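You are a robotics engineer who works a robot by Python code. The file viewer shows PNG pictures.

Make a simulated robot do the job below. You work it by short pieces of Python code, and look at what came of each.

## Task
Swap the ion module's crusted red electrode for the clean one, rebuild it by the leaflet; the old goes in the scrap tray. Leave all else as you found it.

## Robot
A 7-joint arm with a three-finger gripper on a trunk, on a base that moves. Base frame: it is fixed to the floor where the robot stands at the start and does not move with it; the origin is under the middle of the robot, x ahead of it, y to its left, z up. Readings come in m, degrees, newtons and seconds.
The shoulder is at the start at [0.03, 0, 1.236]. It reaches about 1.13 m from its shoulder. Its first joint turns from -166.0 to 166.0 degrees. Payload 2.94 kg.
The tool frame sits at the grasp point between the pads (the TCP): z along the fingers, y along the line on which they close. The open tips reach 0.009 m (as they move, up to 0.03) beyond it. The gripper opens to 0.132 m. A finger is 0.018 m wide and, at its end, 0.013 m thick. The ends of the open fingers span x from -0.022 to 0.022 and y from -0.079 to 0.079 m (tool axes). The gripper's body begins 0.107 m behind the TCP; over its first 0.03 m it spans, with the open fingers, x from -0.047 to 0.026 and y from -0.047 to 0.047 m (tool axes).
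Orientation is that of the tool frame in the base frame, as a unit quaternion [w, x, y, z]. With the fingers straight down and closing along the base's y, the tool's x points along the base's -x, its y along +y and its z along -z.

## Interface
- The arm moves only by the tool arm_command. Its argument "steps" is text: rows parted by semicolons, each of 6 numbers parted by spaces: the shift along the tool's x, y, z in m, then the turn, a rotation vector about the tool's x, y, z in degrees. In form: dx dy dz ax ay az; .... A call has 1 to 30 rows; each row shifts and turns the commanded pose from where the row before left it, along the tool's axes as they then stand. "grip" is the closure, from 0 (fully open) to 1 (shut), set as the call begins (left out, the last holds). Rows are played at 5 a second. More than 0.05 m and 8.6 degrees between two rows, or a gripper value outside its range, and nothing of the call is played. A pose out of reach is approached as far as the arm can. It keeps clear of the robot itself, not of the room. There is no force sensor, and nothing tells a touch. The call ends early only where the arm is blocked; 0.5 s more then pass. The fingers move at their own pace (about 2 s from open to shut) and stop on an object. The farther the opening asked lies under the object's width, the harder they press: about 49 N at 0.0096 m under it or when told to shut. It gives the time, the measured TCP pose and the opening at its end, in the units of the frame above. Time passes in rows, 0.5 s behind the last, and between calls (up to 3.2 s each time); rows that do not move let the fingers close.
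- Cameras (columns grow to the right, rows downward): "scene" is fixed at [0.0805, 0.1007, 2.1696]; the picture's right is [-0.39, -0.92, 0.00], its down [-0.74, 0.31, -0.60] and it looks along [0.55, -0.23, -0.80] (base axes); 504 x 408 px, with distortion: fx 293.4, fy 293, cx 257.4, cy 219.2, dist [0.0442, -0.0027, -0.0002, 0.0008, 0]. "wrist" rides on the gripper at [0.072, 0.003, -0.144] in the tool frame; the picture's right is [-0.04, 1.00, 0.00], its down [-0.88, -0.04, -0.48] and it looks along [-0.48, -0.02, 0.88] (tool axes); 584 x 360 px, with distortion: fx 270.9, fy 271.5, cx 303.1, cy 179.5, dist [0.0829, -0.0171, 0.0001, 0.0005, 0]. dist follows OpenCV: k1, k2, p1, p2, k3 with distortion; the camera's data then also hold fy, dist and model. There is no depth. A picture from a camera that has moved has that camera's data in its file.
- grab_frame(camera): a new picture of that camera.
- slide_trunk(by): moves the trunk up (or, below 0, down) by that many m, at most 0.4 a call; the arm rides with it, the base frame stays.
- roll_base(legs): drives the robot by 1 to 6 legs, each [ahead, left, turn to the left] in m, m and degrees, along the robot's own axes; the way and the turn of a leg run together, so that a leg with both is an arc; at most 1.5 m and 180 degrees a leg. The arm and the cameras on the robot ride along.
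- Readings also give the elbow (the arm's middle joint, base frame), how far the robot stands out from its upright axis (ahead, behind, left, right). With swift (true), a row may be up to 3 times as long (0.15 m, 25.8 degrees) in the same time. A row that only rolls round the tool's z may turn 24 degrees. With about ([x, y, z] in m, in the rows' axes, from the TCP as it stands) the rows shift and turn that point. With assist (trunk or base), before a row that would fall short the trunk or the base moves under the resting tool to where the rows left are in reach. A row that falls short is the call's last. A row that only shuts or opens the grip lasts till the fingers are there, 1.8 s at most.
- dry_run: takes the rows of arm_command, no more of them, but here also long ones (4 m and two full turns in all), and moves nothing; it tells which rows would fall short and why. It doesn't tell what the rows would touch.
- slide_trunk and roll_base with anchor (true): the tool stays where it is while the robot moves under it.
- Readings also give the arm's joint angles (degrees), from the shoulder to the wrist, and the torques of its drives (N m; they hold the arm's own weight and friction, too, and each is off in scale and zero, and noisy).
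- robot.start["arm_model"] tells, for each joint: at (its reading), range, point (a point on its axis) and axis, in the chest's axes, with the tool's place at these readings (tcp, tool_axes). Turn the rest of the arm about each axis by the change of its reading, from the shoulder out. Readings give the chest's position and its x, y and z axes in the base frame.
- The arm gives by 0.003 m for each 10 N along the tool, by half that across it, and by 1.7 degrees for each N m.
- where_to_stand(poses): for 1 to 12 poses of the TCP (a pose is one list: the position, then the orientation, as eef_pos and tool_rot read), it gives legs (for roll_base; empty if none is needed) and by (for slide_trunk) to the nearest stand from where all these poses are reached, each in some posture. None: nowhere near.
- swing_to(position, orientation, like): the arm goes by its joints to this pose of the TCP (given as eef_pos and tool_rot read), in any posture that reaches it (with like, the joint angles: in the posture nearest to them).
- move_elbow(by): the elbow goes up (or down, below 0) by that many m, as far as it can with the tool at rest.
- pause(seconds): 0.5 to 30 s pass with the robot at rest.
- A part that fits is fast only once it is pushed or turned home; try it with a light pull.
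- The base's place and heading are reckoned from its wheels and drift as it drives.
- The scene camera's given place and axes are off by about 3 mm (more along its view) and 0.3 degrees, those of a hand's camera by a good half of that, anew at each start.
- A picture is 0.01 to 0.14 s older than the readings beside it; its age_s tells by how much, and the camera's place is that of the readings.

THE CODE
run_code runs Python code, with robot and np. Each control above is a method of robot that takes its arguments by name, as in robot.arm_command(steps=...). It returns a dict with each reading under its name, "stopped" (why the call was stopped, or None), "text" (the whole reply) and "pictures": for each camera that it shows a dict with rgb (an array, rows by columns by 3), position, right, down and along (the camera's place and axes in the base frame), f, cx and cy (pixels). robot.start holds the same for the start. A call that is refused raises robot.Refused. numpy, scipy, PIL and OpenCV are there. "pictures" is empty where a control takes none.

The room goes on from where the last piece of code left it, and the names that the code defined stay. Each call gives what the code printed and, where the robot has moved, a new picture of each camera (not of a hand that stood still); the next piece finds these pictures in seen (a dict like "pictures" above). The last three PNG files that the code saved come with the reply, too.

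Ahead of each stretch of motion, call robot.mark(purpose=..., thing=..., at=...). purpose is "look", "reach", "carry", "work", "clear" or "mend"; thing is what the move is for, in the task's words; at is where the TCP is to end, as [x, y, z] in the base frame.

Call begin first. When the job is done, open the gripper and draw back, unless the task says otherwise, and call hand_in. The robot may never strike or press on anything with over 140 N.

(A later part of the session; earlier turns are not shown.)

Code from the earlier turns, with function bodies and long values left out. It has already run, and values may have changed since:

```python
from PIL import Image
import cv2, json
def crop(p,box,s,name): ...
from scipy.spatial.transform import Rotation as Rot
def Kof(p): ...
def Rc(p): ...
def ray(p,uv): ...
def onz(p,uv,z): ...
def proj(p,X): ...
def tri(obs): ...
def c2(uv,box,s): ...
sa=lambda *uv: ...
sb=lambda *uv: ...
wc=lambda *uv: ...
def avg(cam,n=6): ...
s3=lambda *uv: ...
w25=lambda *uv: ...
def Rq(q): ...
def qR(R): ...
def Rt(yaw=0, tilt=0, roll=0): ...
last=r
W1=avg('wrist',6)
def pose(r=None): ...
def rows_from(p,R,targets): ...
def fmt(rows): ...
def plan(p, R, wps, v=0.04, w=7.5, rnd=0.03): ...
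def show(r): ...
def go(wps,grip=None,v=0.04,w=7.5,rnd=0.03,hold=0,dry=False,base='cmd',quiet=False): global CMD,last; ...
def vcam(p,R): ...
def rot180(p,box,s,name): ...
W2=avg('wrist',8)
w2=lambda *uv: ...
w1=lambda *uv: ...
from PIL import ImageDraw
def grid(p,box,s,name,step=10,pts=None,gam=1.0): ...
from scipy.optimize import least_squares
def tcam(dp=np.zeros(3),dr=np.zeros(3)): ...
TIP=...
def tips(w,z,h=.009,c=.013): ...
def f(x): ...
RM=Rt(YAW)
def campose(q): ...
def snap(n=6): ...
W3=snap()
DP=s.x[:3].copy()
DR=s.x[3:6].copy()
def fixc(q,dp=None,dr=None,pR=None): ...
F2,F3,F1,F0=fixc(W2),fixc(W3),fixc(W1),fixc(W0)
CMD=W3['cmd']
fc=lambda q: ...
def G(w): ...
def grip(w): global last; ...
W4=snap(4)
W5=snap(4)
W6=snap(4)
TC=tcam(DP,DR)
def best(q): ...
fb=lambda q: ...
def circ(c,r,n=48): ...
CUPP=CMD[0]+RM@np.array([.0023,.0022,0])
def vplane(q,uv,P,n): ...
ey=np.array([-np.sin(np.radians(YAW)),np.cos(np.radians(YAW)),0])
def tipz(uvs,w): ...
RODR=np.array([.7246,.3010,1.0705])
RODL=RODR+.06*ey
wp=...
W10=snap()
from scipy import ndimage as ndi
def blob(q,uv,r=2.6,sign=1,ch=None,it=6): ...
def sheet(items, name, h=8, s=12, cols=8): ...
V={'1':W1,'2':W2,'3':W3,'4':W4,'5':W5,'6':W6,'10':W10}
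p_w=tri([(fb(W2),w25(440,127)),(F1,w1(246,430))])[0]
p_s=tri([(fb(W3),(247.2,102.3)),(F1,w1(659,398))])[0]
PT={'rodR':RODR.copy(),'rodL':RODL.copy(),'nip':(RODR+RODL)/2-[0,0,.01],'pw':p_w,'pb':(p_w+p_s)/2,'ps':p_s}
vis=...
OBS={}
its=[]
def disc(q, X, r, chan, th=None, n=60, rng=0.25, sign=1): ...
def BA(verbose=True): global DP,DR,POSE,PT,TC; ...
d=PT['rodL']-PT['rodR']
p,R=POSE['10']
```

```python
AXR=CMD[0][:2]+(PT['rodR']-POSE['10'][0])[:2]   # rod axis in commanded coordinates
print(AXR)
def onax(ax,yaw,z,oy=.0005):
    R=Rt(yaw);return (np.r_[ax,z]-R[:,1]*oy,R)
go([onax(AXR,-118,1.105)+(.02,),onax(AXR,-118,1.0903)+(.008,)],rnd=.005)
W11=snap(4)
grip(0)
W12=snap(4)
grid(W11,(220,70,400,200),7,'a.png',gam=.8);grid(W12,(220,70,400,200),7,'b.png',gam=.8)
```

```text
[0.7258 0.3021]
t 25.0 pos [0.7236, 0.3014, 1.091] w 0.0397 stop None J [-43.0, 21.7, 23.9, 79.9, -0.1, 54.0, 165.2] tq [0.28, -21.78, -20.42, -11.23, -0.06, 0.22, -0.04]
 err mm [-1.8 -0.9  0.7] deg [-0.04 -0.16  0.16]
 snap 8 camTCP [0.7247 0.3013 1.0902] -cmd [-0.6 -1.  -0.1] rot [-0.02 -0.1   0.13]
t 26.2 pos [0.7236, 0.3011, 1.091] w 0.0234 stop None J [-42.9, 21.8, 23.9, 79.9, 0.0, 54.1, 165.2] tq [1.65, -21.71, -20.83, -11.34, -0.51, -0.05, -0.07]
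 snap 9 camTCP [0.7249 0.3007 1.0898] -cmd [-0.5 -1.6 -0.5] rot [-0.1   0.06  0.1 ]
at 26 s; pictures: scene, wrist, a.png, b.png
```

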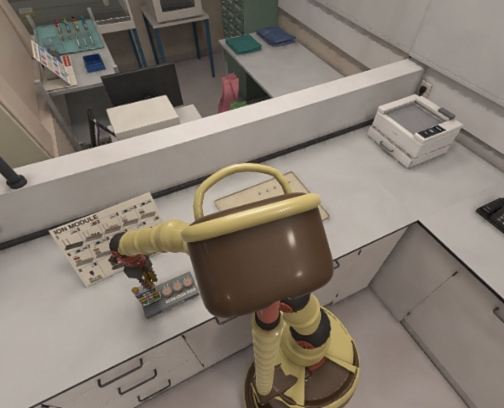

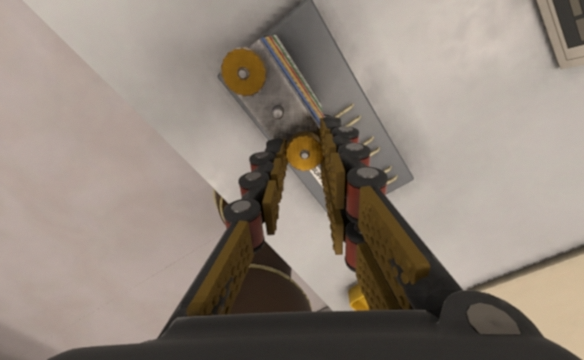

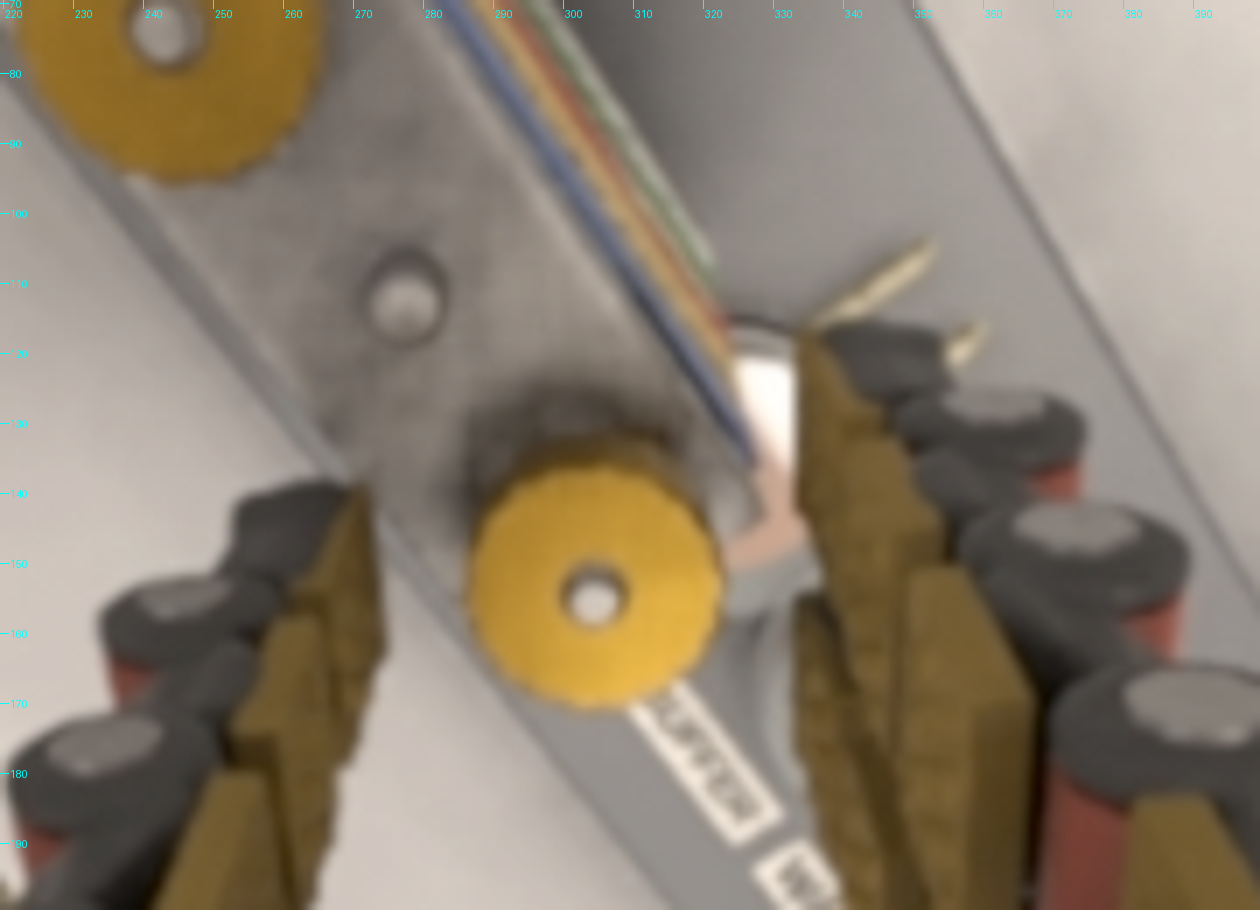

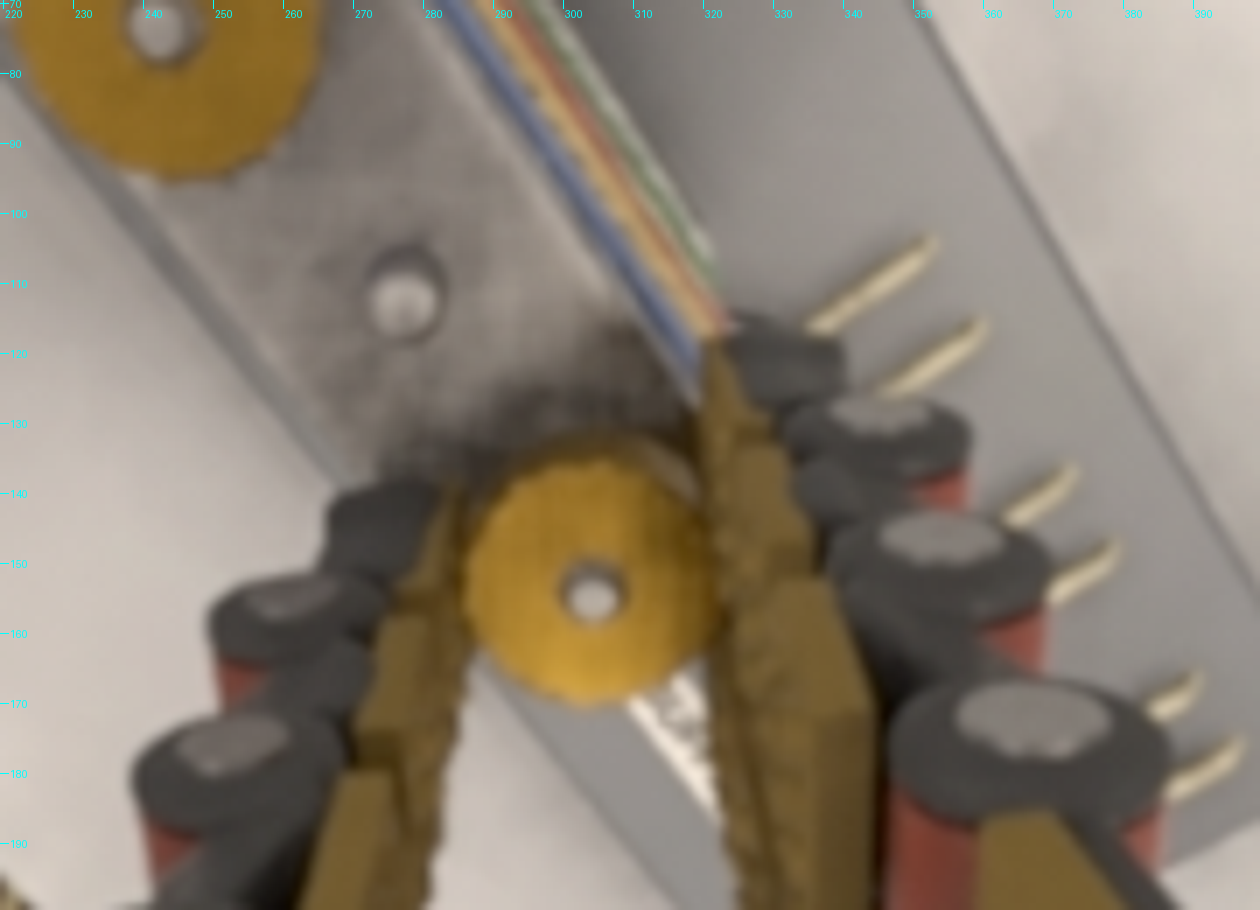

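```python
def turn(dyaw,dz=0,step=20):
    # dyaw>0: anticlockwise from above; dz>0: up
    global last,CMD
    n=int(np.ceil(abs(dyaw)/step));row=np.array([0,0,-dz/n,0,0,-dyaw/n])
    try: last=robot.arm_command(steps=fmt([row]*n))
    except robot.Refused as e:
        print('refused',e);return False
    p,R=CMD;CMD=(p-R[:,2]*dz,R@Rot.from_euler('z',-dyaw,degrees=True).as_matrix());show(last)
    q,Q=pose();print(' err mm',np.round((q-CMD[0])*1e3,1),'deg',np.round(np.degrees(Rot.from_matrix(Q@CMD[1].T).as_rotvec()),2))
    if last['stopped']:print(last['text'])
    return True
robot.mark(purpose="work",thing="right nut",at=list(CMD[0]))
ok=turn(60,.0003,15)
if ok:
    W13=snap(4)
    Fq=fb(W13);print(proj(Fq,[PT['rodR'],PT['rodL'],PT['nip']]))
    grid(W13,(180,50,420,220),5.5,'a.png',gam=.8,pts=proj(Fq,list(PT.values())))
```

```text
t 27.5 pos [0.7239, 0.3005, 1.0914] w 0.0227 stop None J [-42.9, 21.7, 24.1, 79.8, -0.1, 54.1, 105.0] tq [-1.47, -21.49, -21.25, -11.59, 0.74, -0.26, 0.01]
 err mm [-1.5 -1.8  0.8] deg [-0.16 -0.04  0.1 ]
 snap 10 camTCP [0.7251 0.3003 1.0917] -cmd [-0.2 -1.9  1.1] rot [-0.12 -0.11  0.14]
[[303.5185 155.63  ]
 [349.3712  62.9397]
 [323.2327 108.8329]]
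at 27 s; pictures: scene, wrist, a.png
```

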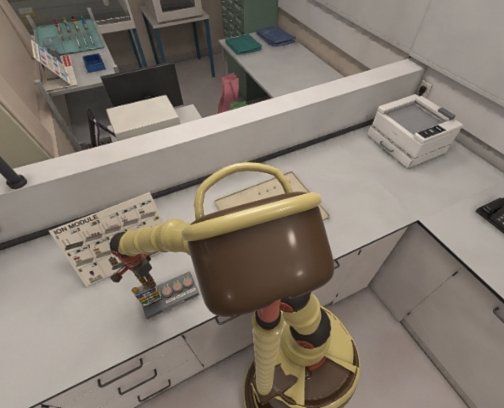

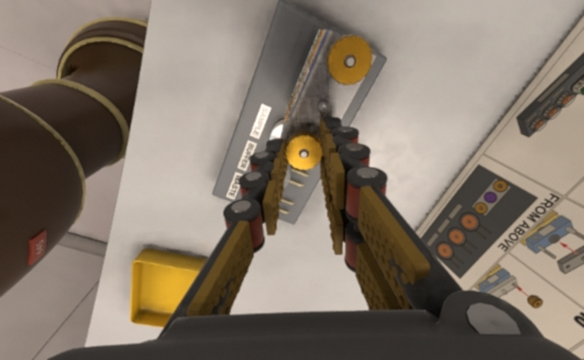

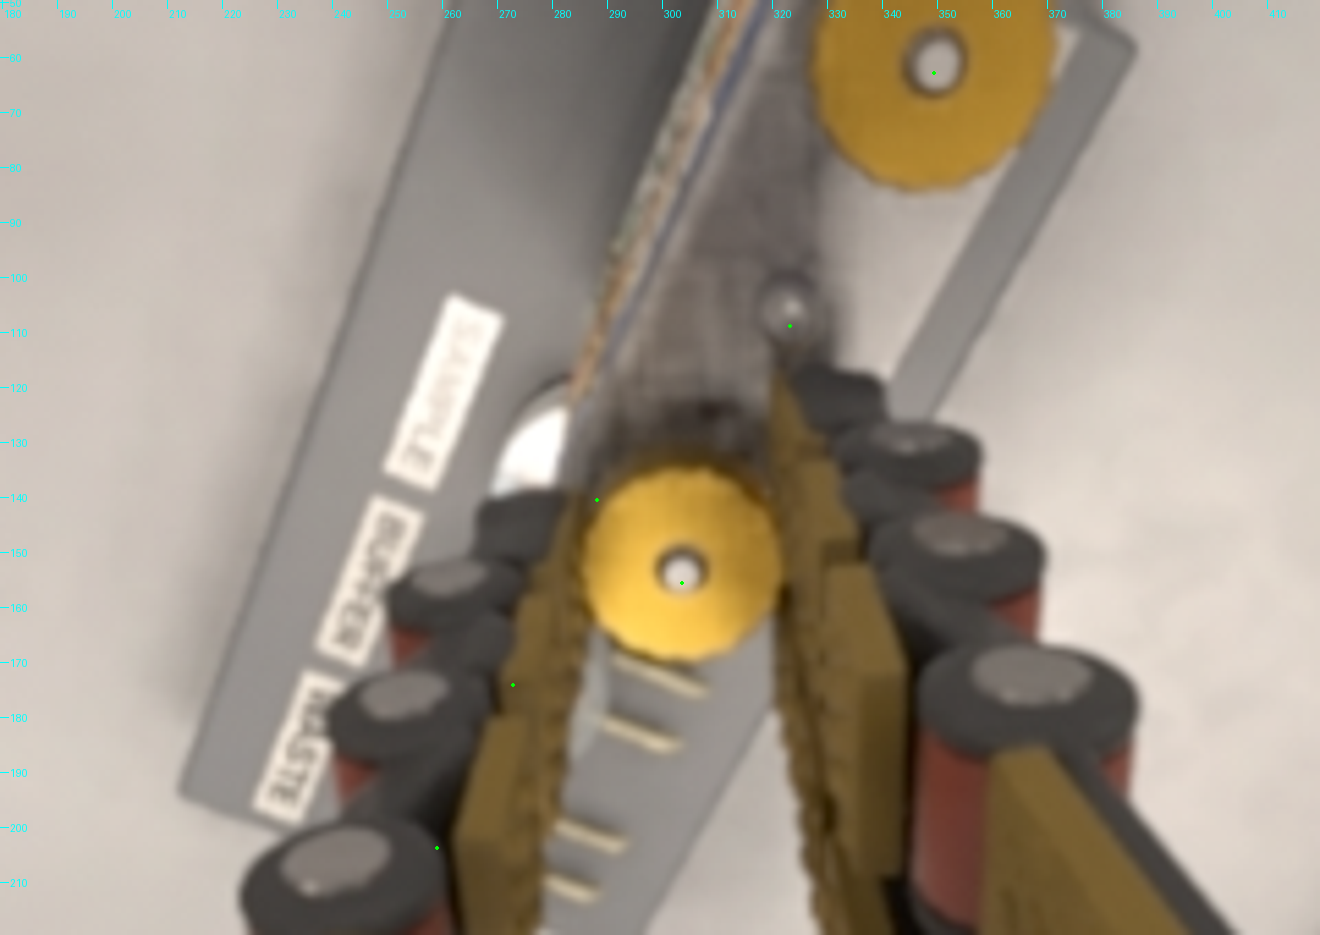

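```python
turn(270,.0022,22.6)
W14=snap(4)
Fq=fb(W14);print(proj(Fq,[PT['rodR'],PT['rodL'],PT['nip']]))
grid(W14,(180,50,420,220),5.5,'a.png',gam=.8,pts=proj(Fq,list(PT.values())))
ims=[np.array(Image.fromarray(q['rgb']).crop((280,128,328,176)).resize((480,480),Image.BICUBIC)) for q in (W12,W13,W14)]
Image.fromarray(np.hstack(ims)).save('b.png')
```

```text
t 30.2 pos [0.7222, 0.3003, 1.0921] w 0.0227 stop None J [-42.8, 21.7, 24.4, 79.3, 0.2, 54.8, -165.2] tq [2.71, -22.24, -23.13, -13.8, -1.13, -1.89, -0.06]
 err mm [-3.2 -2.  -0.7] deg [-0.24  0.41  0.27]
 snap 11 camTCP [0.7235 0.2988 1.092 ] -cmd [-1.8 -3.5 -0.8] rot [-0.22  0.41  0.22]
[[303.8678 152.6678]
 [213.4382 113.1422]
 [262.7645 128.2908]]
at 30 s; pictures: scene, wrist, a.png, b.png
```

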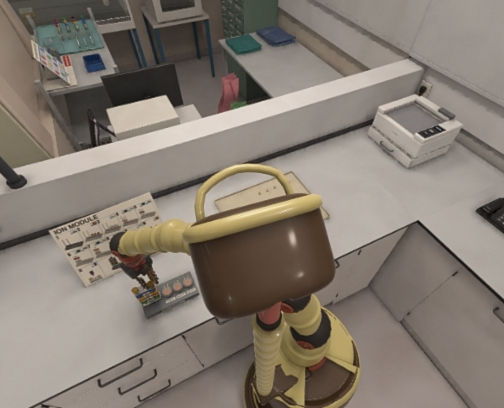

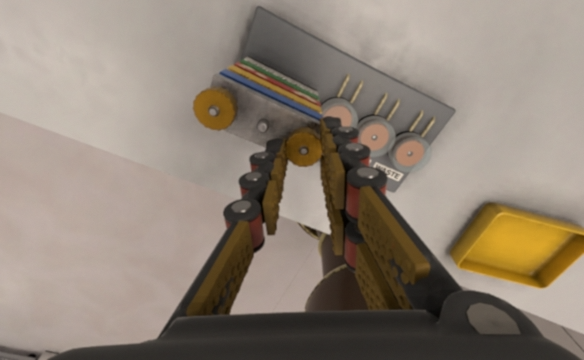

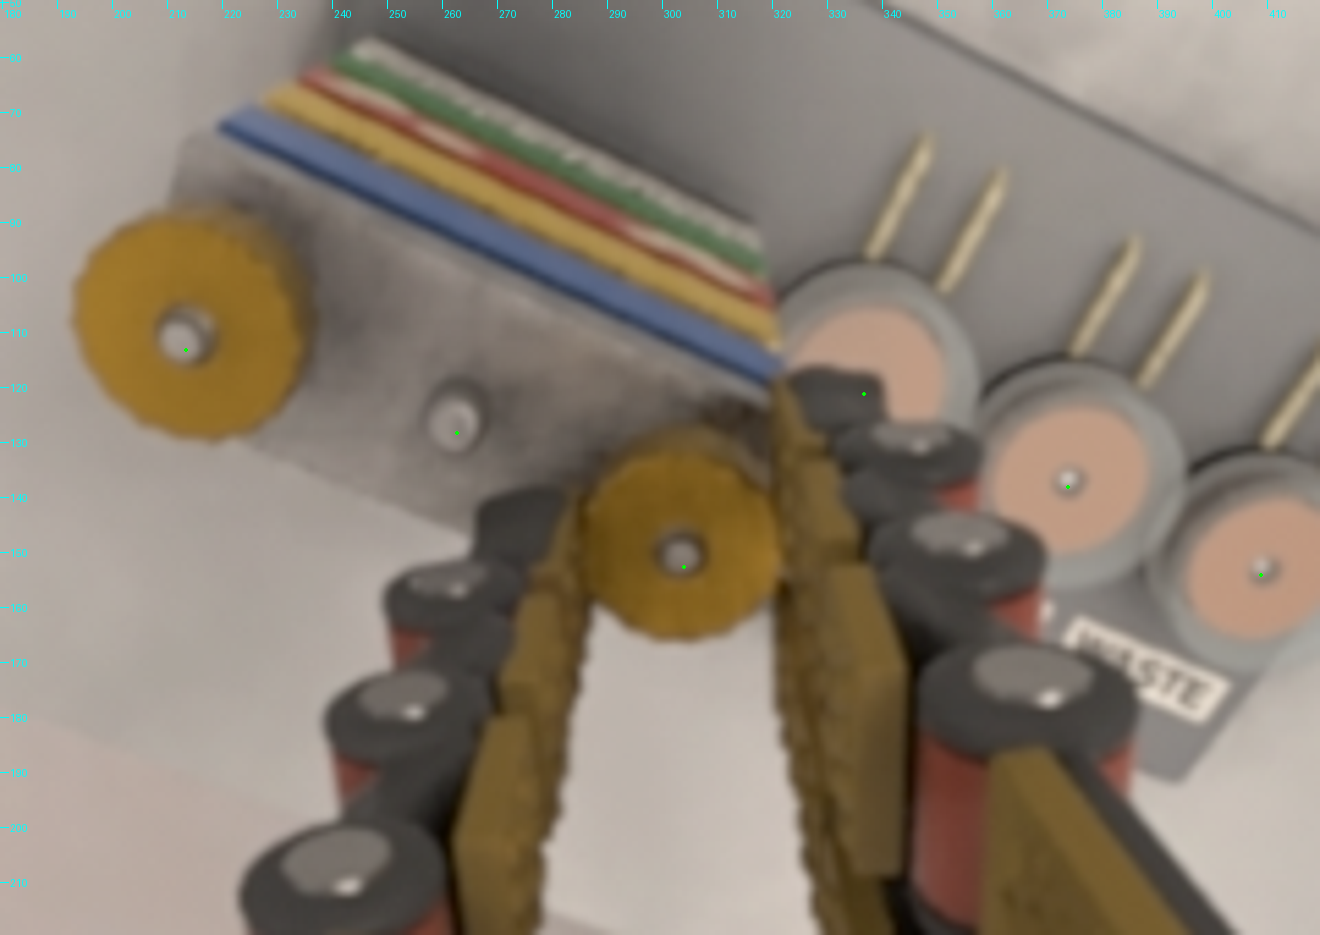

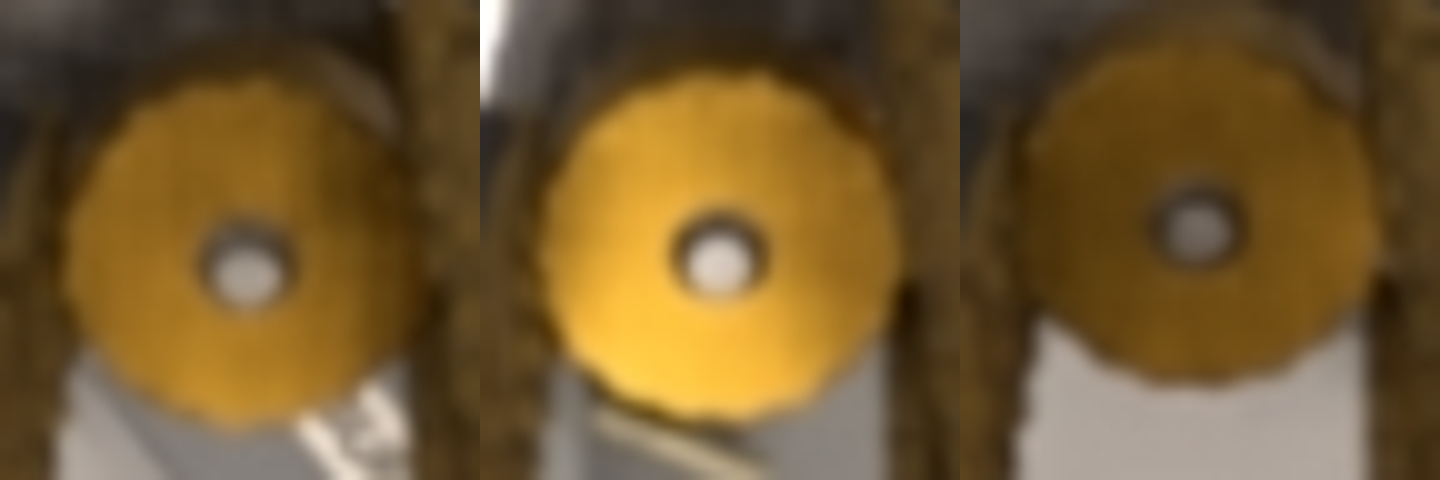

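```python
def addview(k,q,names,man={}):
    V[k]=q;OBS[k]={};its=[]
    for n in names:
        if n in man: uv=np.array(man[n],float)
        elif n in('pw','pb','ps'): uv=disc(q,PT[n],.0155,[1,0,-1])[0]
        else: uv=blob(q,proj(fb(q),PT[n])[0],r=4.2 if n=='nip' else 3.2,ch=[0,.3,.7])
        OBS[k][n]=uv;its.append((q,uv,k+n))
    return its
its=addview('11',W11,['rodR','rodL','nip'])+addview('12',W12,['rodR','rodL','nip'])+addview('13',W13,['rodR','rodL','nip'])+addview('14',W14,['rodR','rodL','nip','pb','pw'])
sheet(its,'a.png',cols=7)
BA()
def fp(k): 
    o=fixc(V[k],pR=POSE[k]);o.pop('pose',None);return o
for k in ('2','10','11','12','13','14'):
    for n in ('rodR','rodL'):
        uv,r_,X=disc(fp(k),PT[n]-[0,0,.003],.012,[1,0,-1],rng=.15)
        o,d=ray(fp(k),uv);t=np.dot(PT[n][:2]-o[:2],d[:2])/np.dot(d[:2],d[:2])
        print(k,n,uv,round(r_*1e3,2),'z on axis',(o+d*t-PT[n])*1e3)
    p,R=POSE[k];print('   rod in tool',R.T@(PT['rodR']-p)*1e3)
```

```text
13 {'rodR': [0.1, -0.2], 'rodL': [-0.0, -0.2], 'nip': [-0.1, 1.0]}
dp [-1.8409  0.2798  1.9777] dr [ 0.033  -0.1392  0.1358]
nip [0.7229 0.3313 1.058 ]
pb [0.7325 0.2146 0.945 ]
ps [0.7286 0.2612 0.9454]
pw [0.7362 0.1681 0.945 ]
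rodL [0.7206 0.3612 1.0707]
rodR [0.7254 0.3011 1.0701]
1 true-cmd [0.3 0.3 0.6] [ 0.03  0.04 -0.04]
2 true-cmd [0.3 0.1 0.1] [ 0.01 -0.05 -0.08]
3 true-cmd [-0.1  0.   0.2] [-0.07 -0.05  0.04]
4 true-cmd [-0.5 -0.4  0.2] [ 0.15  0.1  -0.07]
5 true-cmd [-0.1 -0.5 -0.1] [-0.09 -0.2  -0.01]
6 true-cmd [-0.2  0.1 -0.3] [-0.17 -0.21  0.06]
10 true-cmd [-0.4 -0.6  0. ] [ 0.01 -0.16  0.05]
11 true-cmd [-0.7 -0.4  0.1] [-0.02 -0.09  0.12]
12 true-cmd [-0.7 -0.9 -0.2] [-0.05 -0.04  0.07]
13 true-cmd [ 0.1 -1.6  0.7] [-0.14 -0.08  0.11]
14 true-cmd [-1.8 -2.  -0.2] [-0.19  0.36  0.17]
2 rodR [274.0801  54.9779] 12.06 z on axis [ 0.0005  0.0004 -2.4007]
2 rodL [344.925   51.4424] 11.84 z on axis [ 0.0012 -0.0005 -4.5518]
   rod in tool [ 52.4272 -22.3572 111.8444]
10 rodR [303.7345 132.9955] 12.03 z on axis [-0.036   0.0206 -3.067 ]
10 rodL [253.1039  62.8968] 12.03 z on axis [-0.0001 -0.0091 -3.7947]
   rod in tool [ 1.0874  0.5573 57.957 ]
11 rodR [304.3439 153.9845] 11.98 z on axis [-0.163   0.0929 -2.788 ]
11 rodL [243.6436  73.1845] 12.04 z on axis [ 0.0071 -0.1919 -3.082 ]
   rod in tool [-0.3455  0.9753 20.2982]
12 rodR [304.166  153.3362] 11.94 z on axis [-0.092   0.0529 -3.1664]
12 rodL [243.1765  72.656 ] 12.03 z on axis [ 0.0083 -0.289  -3.1879]
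   rod in tool [ 0.069   0.7938 20.0396]
13 rodR [303.3979 152.735 ] 12.1 z on axis [-0.0091 -0.0052 -2.1136]
13 rodL [349.2912  60.5683] 12.05 z on axis [ 0.0021  0.0657 -3.1292]
   rod in tool [ 0.4643  0.2065 21.2174]
14 rodR [303.213  149.2651] 12.04 z on axis [-0.0625  0.1105 -2.5823]
14 rodL [213.799  110.0838] 11.99 z on axis [-0.025  -0.0629 -3.1998]
   rod in tool [ 2.191   0.2797 22.4735]
at 30 s; pictures: a.png
```

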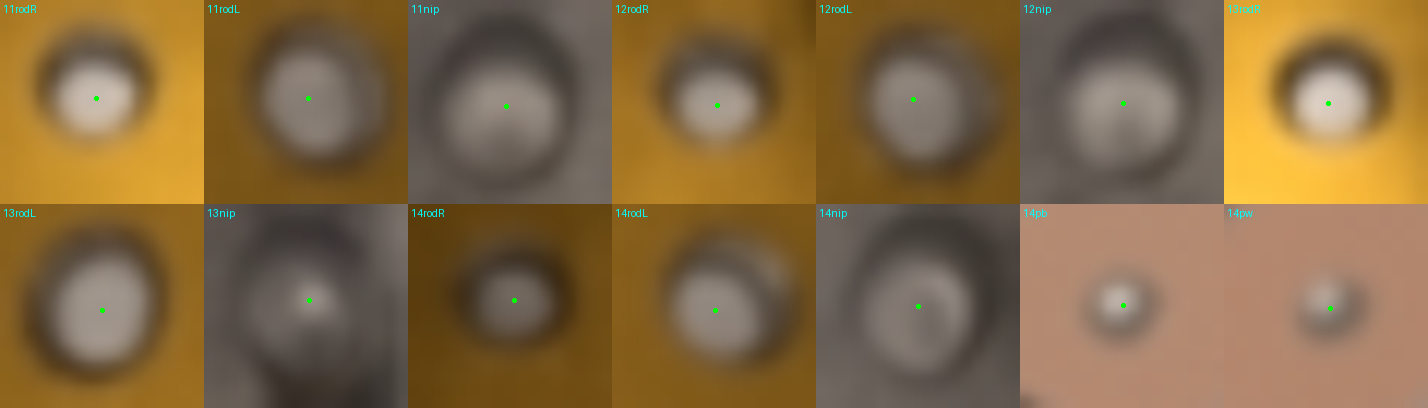

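```python
def outline(q,c,r=.012,chan=(1,0,-1),n=360):
    F=TC;g=q['rgb'].astype(float)@np.array(chan,float);out=[]
    for a in np.linspace(0,2*np.pi,n,endpoint=False):
        rs=r*np.linspace(.85,1.15,61);uv=proj(F,c+np.c_[rs*np.cos(a),rs*np.sin(a),0*rs])
        v=ndi.map_coordinates(g,[uv[:,1],uv[:,0]],order=3);d=np.clip(-np.gradient(v),0,None)**2
        out.append((d*rs).sum()/d.sum())
    return np.array(out)
import matplotlib;matplotlib.use('Agg');import matplotlib.pyplot as plt
fig,ax=plt.subplots(4,1,figsize=(13,9))
for a_,(q,uv,z) in zip(ax,[(W11,(304.34,153.98),.0231),(W12,(304.17,153.34),.0232),(W13,(303.4,152.7),.0233),(W14,(303.2,149.27),.025)]):
    o=outline(q,onz(TC,uv,z))*1e3;a_.plot(o-ndi.gaussian_filter1d(o,10,mode='wrap'));a_.set_ylim(-.25,.25);a_.set_xticks(range(0,360,15));a_.grid()
plt.tight_layout();plt.savefig('a.png',dpi=90)
def rect(q,uv,z,R_=.016,N=480):
    c=onz(TC,uv,z);t=np.linspace(-R_,R_,N);Y,X=np.meshgrid(t,-t);uvs=proj(TC,c+np.c_[X.ravel(),Y.ravel(),0*X.ravel()]).reshape(N,N,2).astype(np.float32)
    im=cv2.remap(q['rgb'],uvs[...,0],uvs[...,1],cv2.INTER_CUBIC).astype(float);return np.clip(im*200/np.percentile(im[150:330,100:380,0],60),0,255).astype(np.uint8)
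Image.fromarray(np.hstack([rect(W12,(304.17,153.34),.0232),rect(W13,(303.4,152.7),.0233),rect(W14,(303.2,149.27),.025)])).save('b.png')
```

```text
Traceback (most recent call last):
  File "code31", line 9, in <module>
    import matplotlib;matplotlib.use('Agg');import matplotlib.pyplot as plt
    ^^^^^^^^^^^^^^^^^
ModuleNotFoundError: No module named 'matplotlib'
at 30 s; pictures: none, as the robot has not moved
```

```python
im=Image.new('RGB',(1440,800),'white');d=ImageDraw.Draw(im)
for x in range(0,360,15):d.line([x*4,0,x*4,800],fill=(210,210,210));d.text((x*4+2,2),str(x),fill='black')
for i,(q,uv,z) in enumerate([(W11,(304.34,153.98),.0231),(W12,(304.17,153.34),.0232),(W13,(303.4,152.7),.0233),(W14,(303.2,149.27),.025)]):
    o=outline(q,onz(TC,uv,z))*1e3;o=o-ndi.gaussian_filter1d(o,10,mode='wrap');d.line([(x*4,100+200*i-400*o[x]) for x in range(360)],fill='blue',width=2)
    Fo=np.fft.rfft(np.clip(o,-.15,.15));k=np.argsort(-abs(Fo[8:40]))[:3]+8;print(k,abs(Fo[k]).round(1),np.degrees(np.angle(Fo[k])).round())
im.save('a.png')
def rect(q,uv,z,R_=.016,N=480):
    c=onz(TC,uv,z);t=np.linspace(-R_,R_,N);Y,X=np.meshgrid(t,-t);uvs=proj(TC,c+np.c_[X.ravel(),Y.ravel(),0*X.ravel()]).reshape(N,N,2).astype(np.float32)
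    im=cv2.remap(q['rgb'],uvs[...,0].copy(),uvs[...,1].copy(),cv2.INTER_CUBIC).astype(float);return np.clip(im*200/np.percentile(im[150:330,100:380,0],60),0,255).astype(np.uint8)
Image.fromarray(np.hstack([rect(W12,(304.17,153.34),.0232),rect(W13,(303.4,152.7),.0233),rect(W14,(303.2,149.27),.025)])).save('b.png')
```

```text
[18  8  9] [12.7  4.   3.9] [-140.   16. -169.]
[18 20 16] [7.6 6.9 6.2] [-132. -158. -138.]
[18  8 12] [11.3  6.   4.4] [  94. -114.   57.]
[18  8 12] [10.8 10.1  6.6] [  75. -177.   24.]
at 30 s; pictures: a.png, b.png
```

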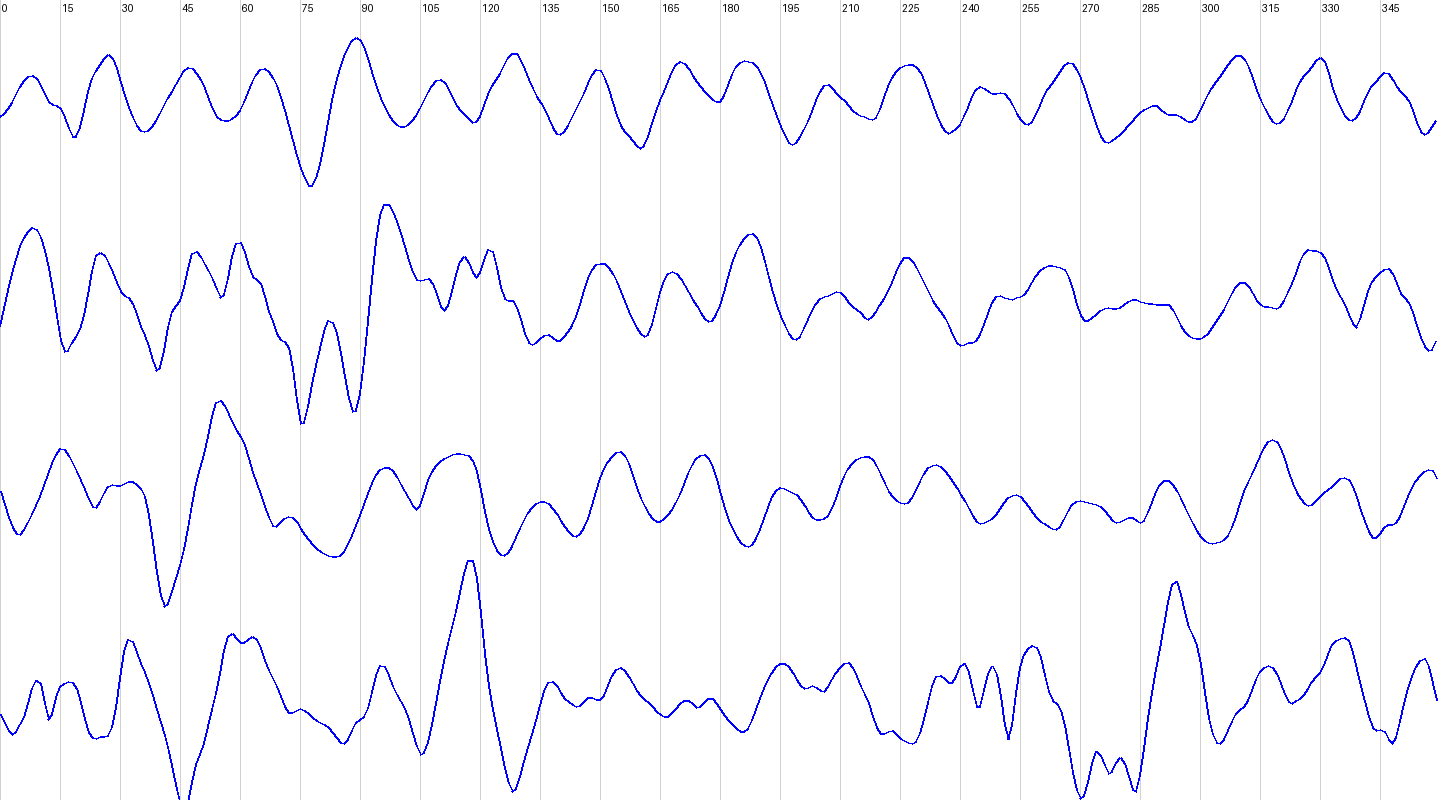

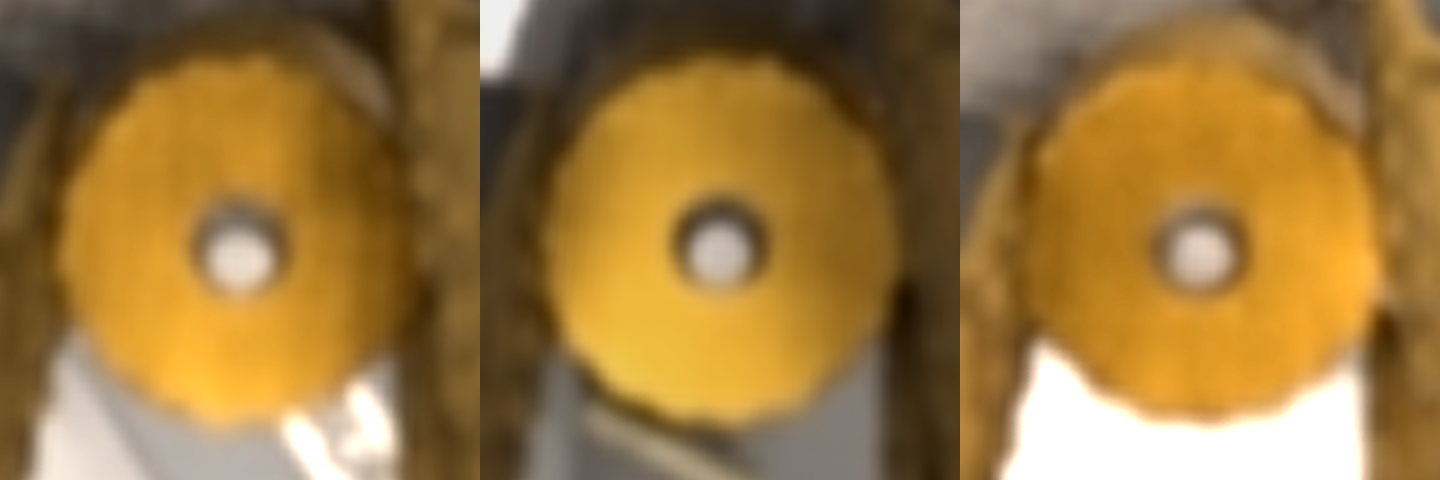

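```python
def shift_to(p):
    return go([(np.array(p),CMD[1])],quiet=True)
def turn(dyaw,to=None,step=22.6,grip=None,lead=0):
    # roll about the tool's z while moving the TCP evenly to 'to'
    global last,CMD
    p,R=CMD;to=p if to is None else np.array(to,float);n=int(np.ceil(abs(dyaw)/step))
    tg=[(p+(to-p)*(i+1)/n,R@Rot.from_euler('z',-dyaw*(i+1)/n,degrees=True).as_matrix()) for i in range(n)]
    kw={} if grip is None else {'grip':float(grip)}
    last=robot.arm_command(steps=fmt([np.zeros(6)]*lead+rows_from(p,R,tg)),**kw)
    CMD=tg[-1];show(last)
    q,Q=pose();print(' err mm',np.round((q-CMD[0])*1e3,1),'deg',np.round(np.degrees(Rot.from_matrix(Q@CMD[1].T).as_rotvec()),2))
    if last['stopped']:print(last['text'])
grip(.034)
W15=snap(4)
AXR=np.array([.72595,.3016])
turn(-330,np.r_[AXR,1.0903])
W16=snap(4)
its=addview('15',W15,['rodR','rodL','nip','pb','pw'])+addview('16',W16,['rodR','rodL','nip'])
del OBS['13']['nip']
BA()
def nutinfo(k,n):
    uv,r_,X=disc(fp(k),PT[n]-[0,0,.003],.012,[1,0,-1],rng=.15)
    o,d=ray(fp(k),uv);t=np.dot(PT[n][:2]-o[:2],d[:2])/np.dot(d[:2],d[:2]);p,R=POSE[k]
    print(k,n,uv,'r',round(r_*1e3,2),'nut top - rod top',round((o+d*t-PT[n])[2]*1e3,2),'rod in tool',R.T@(PT[n]-p)*1e3)
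for k in('15','16'):nutinfo(k,'rodR')
grid(W15,(220,70,400,200),7,'a.png',gam=.8);grid(W16,(220,70,400,200),7,'b.png',gam=.8)
```

```text
t 31.2 pos [0.7253, 0.3015, 1.0934] w 0.0339 stop None J [-43.0, 21.3, 24.4, 79.6, -0.2, 54.2, -164.9] tq [0.22, -21.25, -20.24, -11.08, -0.15, 0.08, 0.0]
 snap 12 camTCP [0.7248 0.2999 1.0935] -cmd [-0.6 -2.3  0.7] rot [-0.03 -0.26  0.14]
t 34.7 pos [0.7259, 0.3001, 1.0901] w 0.0336 stop None J [-42.7, 21.2, 25.0, 79.2, 0.1, 54.1, 165.0] tq [0.51, -21.8, -20.74, -10.98, -0.11, 0.15, -0.11]
 err mm [-0.  -1.5 -0.2] deg [ 0.06 -0.1   0.01]
 snap 13 camTCP [0.7244 0.3003 1.09  ] -cmd [-1.5 -1.3 -0.3] rot [ 0.08  0.   -0.09]
15 {'rodR': [0.4, -0.2], 'rodL': [-0.0, -0.2], 'nip': [-0.6, 0.8], 'pb': [-0.0, -0.0], 'pw': [0.1, -0.0]}
16 {'rodR': [-0.1, 0.0], 'rodL': [-0.2, -0.1], 'nip': [0.9, 0.0]}
dp [-1.8872  0.2048  1.8972] dr [ 0.0036 -0.1085  0.1368]
nip [0.7228 0.3313 1.058 ]
pb [0.7323 0.2147 0.9451]
ps [0.7284 0.2613 0.9455]
pw [0.736  0.1682 0.9451]
rodL [0.7204 0.3612 1.0706]
rodR [0.7253 0.3012 1.0702]
1 true-cmd [0.3 0.3 0.5] [ 0.03  0.04 -0.04]
2 true-cmd [0.3 0.1 0. ] [ 0.01 -0.05 -0.07]
3 true-cmd [-0.1  0.1  0.2] [-0.07 -0.05  0.03]
4 true-cmd [-0.5 -0.3  0.2] [ 0.15  0.11 -0.07]
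5 true-cmd [-0.1 -0.5 -0.1] [-0.1  -0.19 -0.02]
6 true-cmd [-0.2  0.1 -0.3] [-0.17 -0.2   0.05]
10 true-cmd [-0.5 -0.6  0. ] [ 0.   -0.16  0.05]
11 true-cmd [-0.9 -0.4  0. ] [-0.03 -0.09  0.12]
12 true-cmd [-0.9 -0.9 -0.2] [-0.05 -0.04  0.06]
13 true-cmd [-0.1 -1.6  0.6] [-0.12 -0.07  0.13]
14 true-cmd [-2.1 -2.  -0.4] [-0.17  0.39  0.14]
15 true-cmd [ 0.  -0.5  0.7] [ 0.03 -0.25  0.21]
16 true-cmd [ 0.2 -1.2  0. ] [ 0.04 -0.07 -0.05]
15 rodR [303.3521 152.8554] r 11.97 nut top - rod top -2.24 rod in tool [-0.5414  0.3506 23.3572]
16 rodR [301.3888 153.8231] r 12.01 nut top - rod top -2.02 rod in tool [ 0.2878 -1.2054 20.1459]
at 35 s; pictures: scene, wrist, a.png, b.png
```

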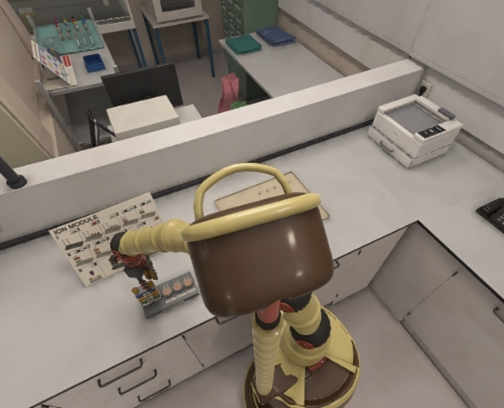

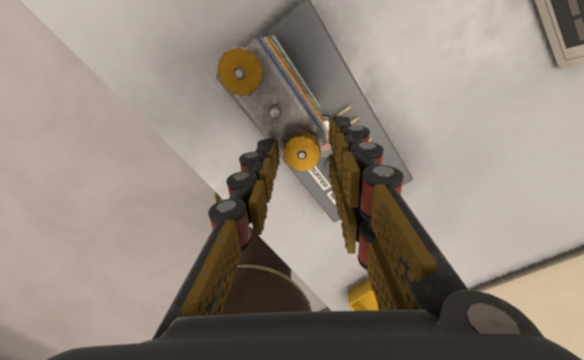

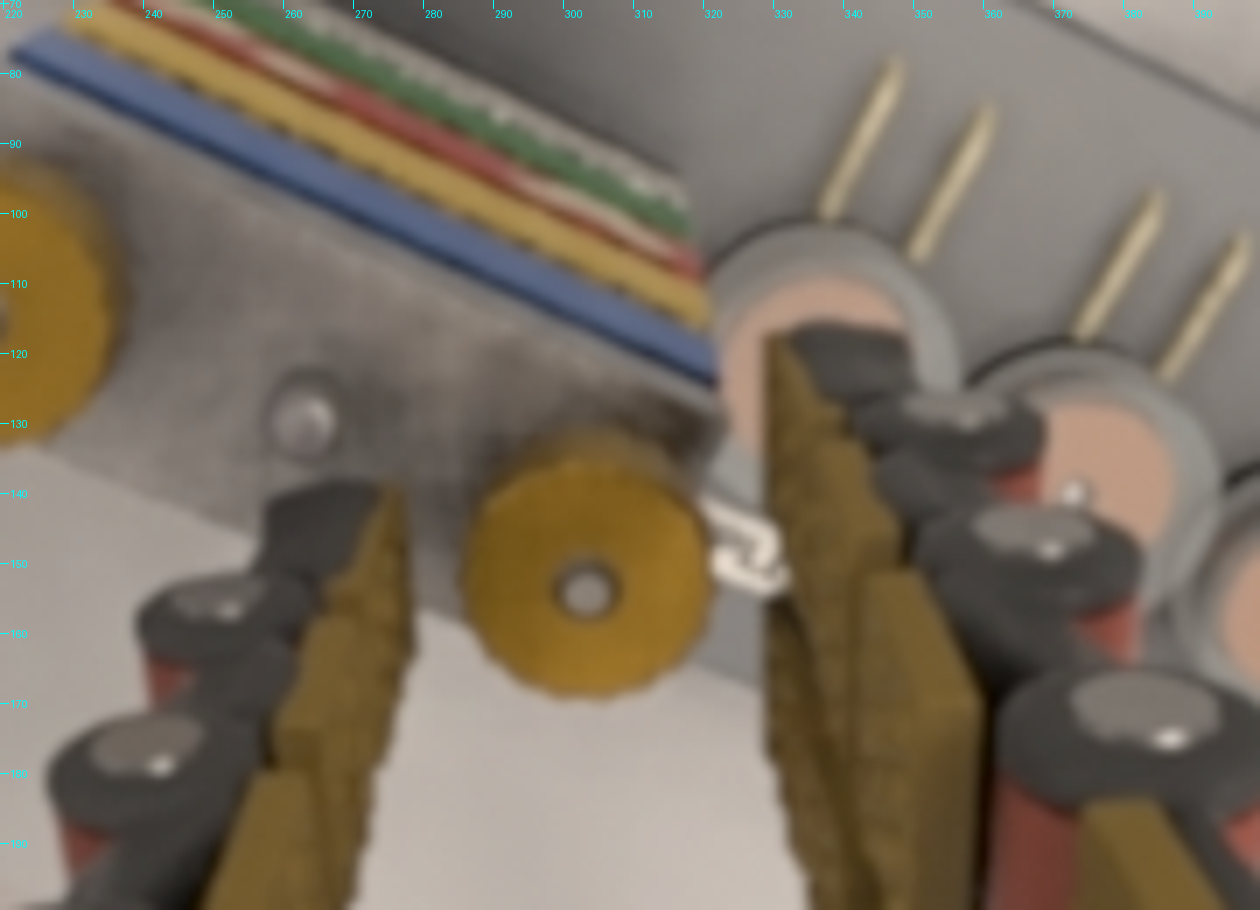

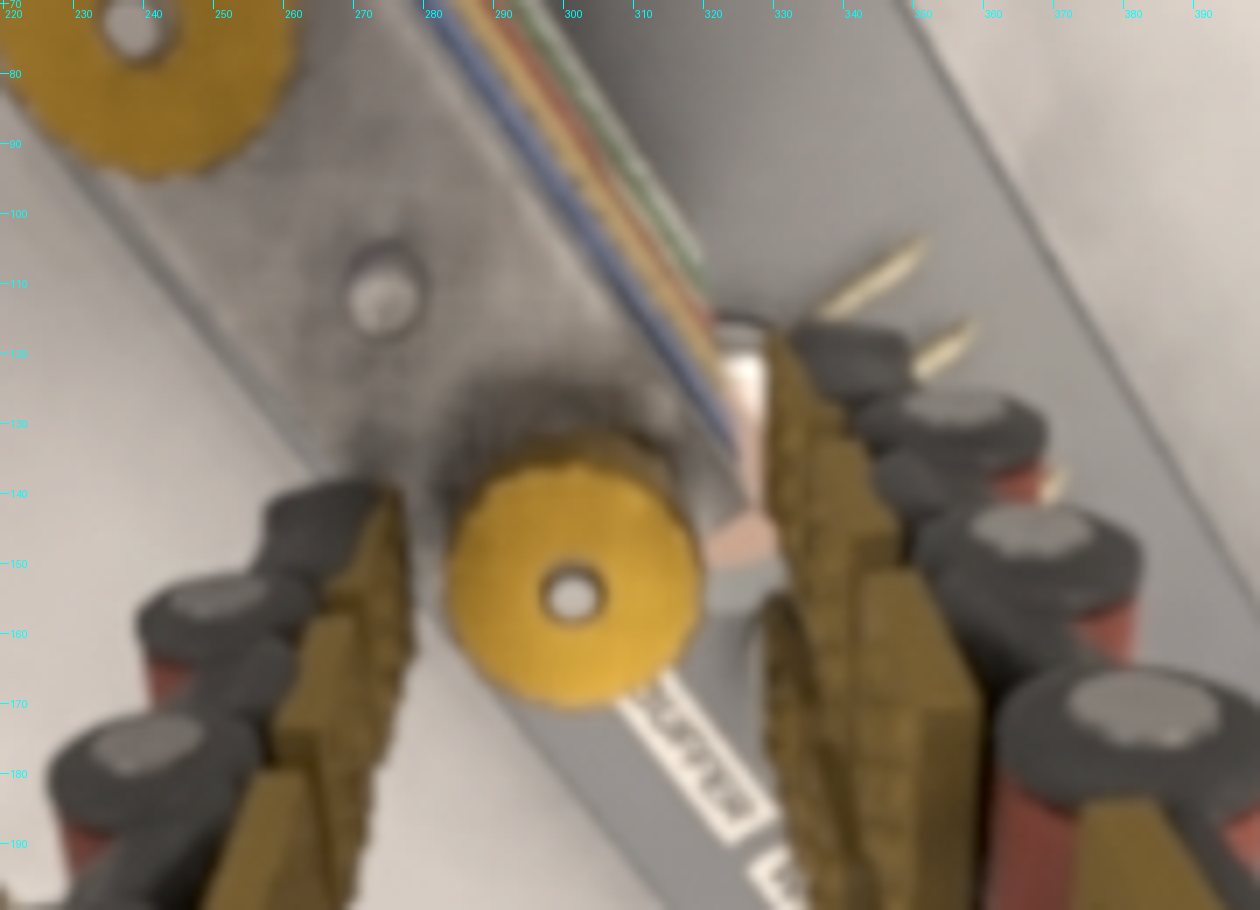

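```python
def gripmove(p,w,hold=3):
    return go([(np.array(p),CMD[1])],grip=G(w),hold=hold)
AXR=np.array([.7252,.3020])
gripmove(np.r_[AXR,1.0903],0)
turn(330,np.r_[AXR,1.0913])
W17=snap(4)
go([(np.r_[AXR,1.0938],CMD[1])])
W18=snap(4)
its=addview('17',W17,['rodR','rodL','pb','pw'])+addview('18',W18,['rodR','rodL','pb','pw'])
BA(False)
for k in('17','18'):nutinfo(k,'rodR');print(np.round((POSE[k][0]-V[k]['cmd'][0])*1e3,1))
ims=[np.array(Image.fromarray(q['rgb']).crop((280,128,328,176)).resize((480,480),Image.BICUBIC)) for q in (W16,W17,W18)]
Image.fromarray(np.hstack(ims)).save('b.png')
```

```text
t 36.4 pos [0.7236, 0.3017, 1.0907] w 0.0231 stop None J [-42.8, 21.2, 25.1, 79.2, 0.2, 54.1, 165.0] tq [3.29, -21.98, -20.68, -11.19, -1.31, 0.12, -0.02]
 err mm [-1.6 -0.3  0.4] deg [0.   0.   0.01]
t 39.9 pos [0.7234, 0.3, 1.092] w 0.0231 stop None J [-42.7, 21.3, 25.2, 78.7, 0.5, 54.7, -165.6] tq [3.57, -21.06, -21.31, -12.31, -1.11, -2.1, -0.08]
 err mm [-1.8 -2.   0.7] deg [0.16 0.28 0.27]
 snap 14 camTCP [0.7234 0.2982 1.092 ] -cmd [-1.8 -3.8  0.7] rot [0.06 0.32 0.42]
t 40.3 pos [0.7235, 0.3, 1.0921] w 0.0231 stop None J [-42.7, 21.1, 25.2, 78.9, 0.5, 54.7, -165.7] tq [4.31, -23.17, -23.92, -13.78, -1.47, -1.55, -0.05]
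 err mm [-1.7 -2.  -1.7] deg [0.16 0.28 0.41]
 snap 15 camTCP [0.7234 0.2982 1.092 ] -cmd [-1.8 -3.8 -1.8] rot [0.08 0.37 0.46]
17 rodR [303.424  150.3994] r 12.03 nut top - rod top -1.96 rod in tool [ 1.8354  0.4894 22.0524]
[-1.6 -1.5  0.8]
18 rodR [303.4022 150.3707] r 12.07 nut top - rod top -1.92 rod in tool [ 1.6985  0.3769 22.4839]
[-1.4 -1.5 -1.3]
at 40 s; pictures: scene, wrist, b.png
```

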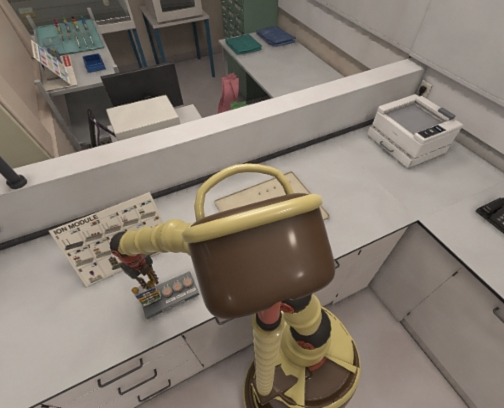

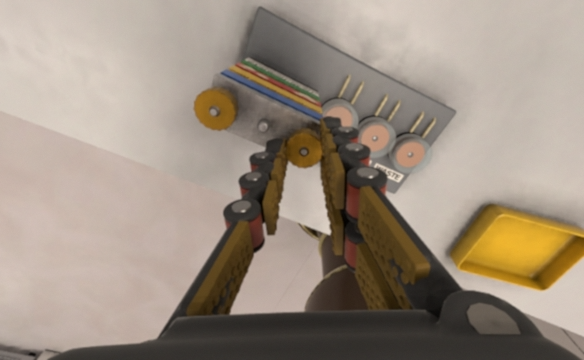

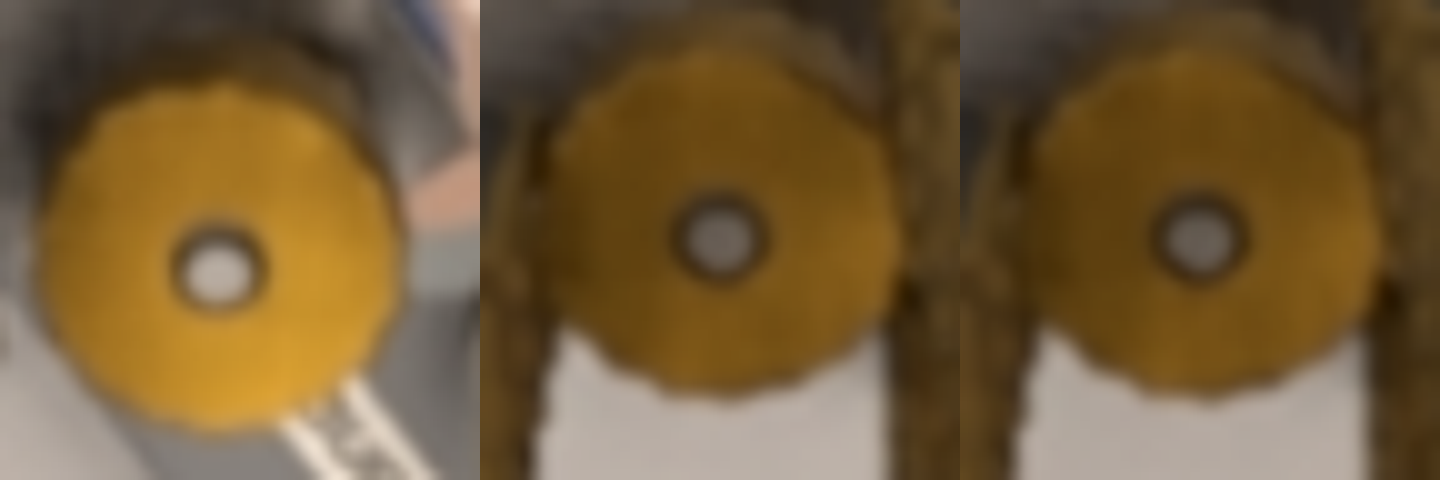

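```python
def phase(q,uv,z):
    o=outline(q,onz(TC,uv,z))*1e3;o=o-ndi.gaussian_filter1d(o,10,mode='wrap');a=np.arange(360);m=((a>130)&(a<235))|(a>310)|(a<40)
    F_=(np.clip(o,-.15,.15)*m*np.exp(-1j*18*np.radians(a))).sum();return round(-np.degrees(np.angle(F_))/18%20,1),round(abs(F_),1)
for nm,q,uv,z in [('11',W11,(304.34,153.98),.0231),('12',W12,(304.17,153.34),.0232),('13',W13,(303.4,152.7),.0233),('14',W14,(303.2,149.27),.025),('15',W15,(303.35,152.86),.0255),('16',W16,(301.39,153.82),.0222),('17',W17,(303.42,150.4),.0238),('18',W18,(303.4,150.37),.024)]:
    print(nm,phase(q,uv,z))
grid(W18,(255,105,365,195),12,'a.png',gam=.7)
grid(W16,(255,105,365,195),12,'b.png',gam=.7)
```

```text
11 (np.float64(8.0), np.float64(6.6))
12 (np.float64(7.6), np.float64(8.1))
13 (np.float64(15.1), np.float64(6.1))
14 (np.float64(15.0), np.float64(5.4))
15 (np.float64(15.9), np.float64(6.1))
16 (np.float64(5.8), np.float64(7.2))
17 (np.float64(17.9), np.float64(7.7))
18 (np.float64(17.8), np.float64(7.1))
at 40 s; pictures: a.png, b.png
```

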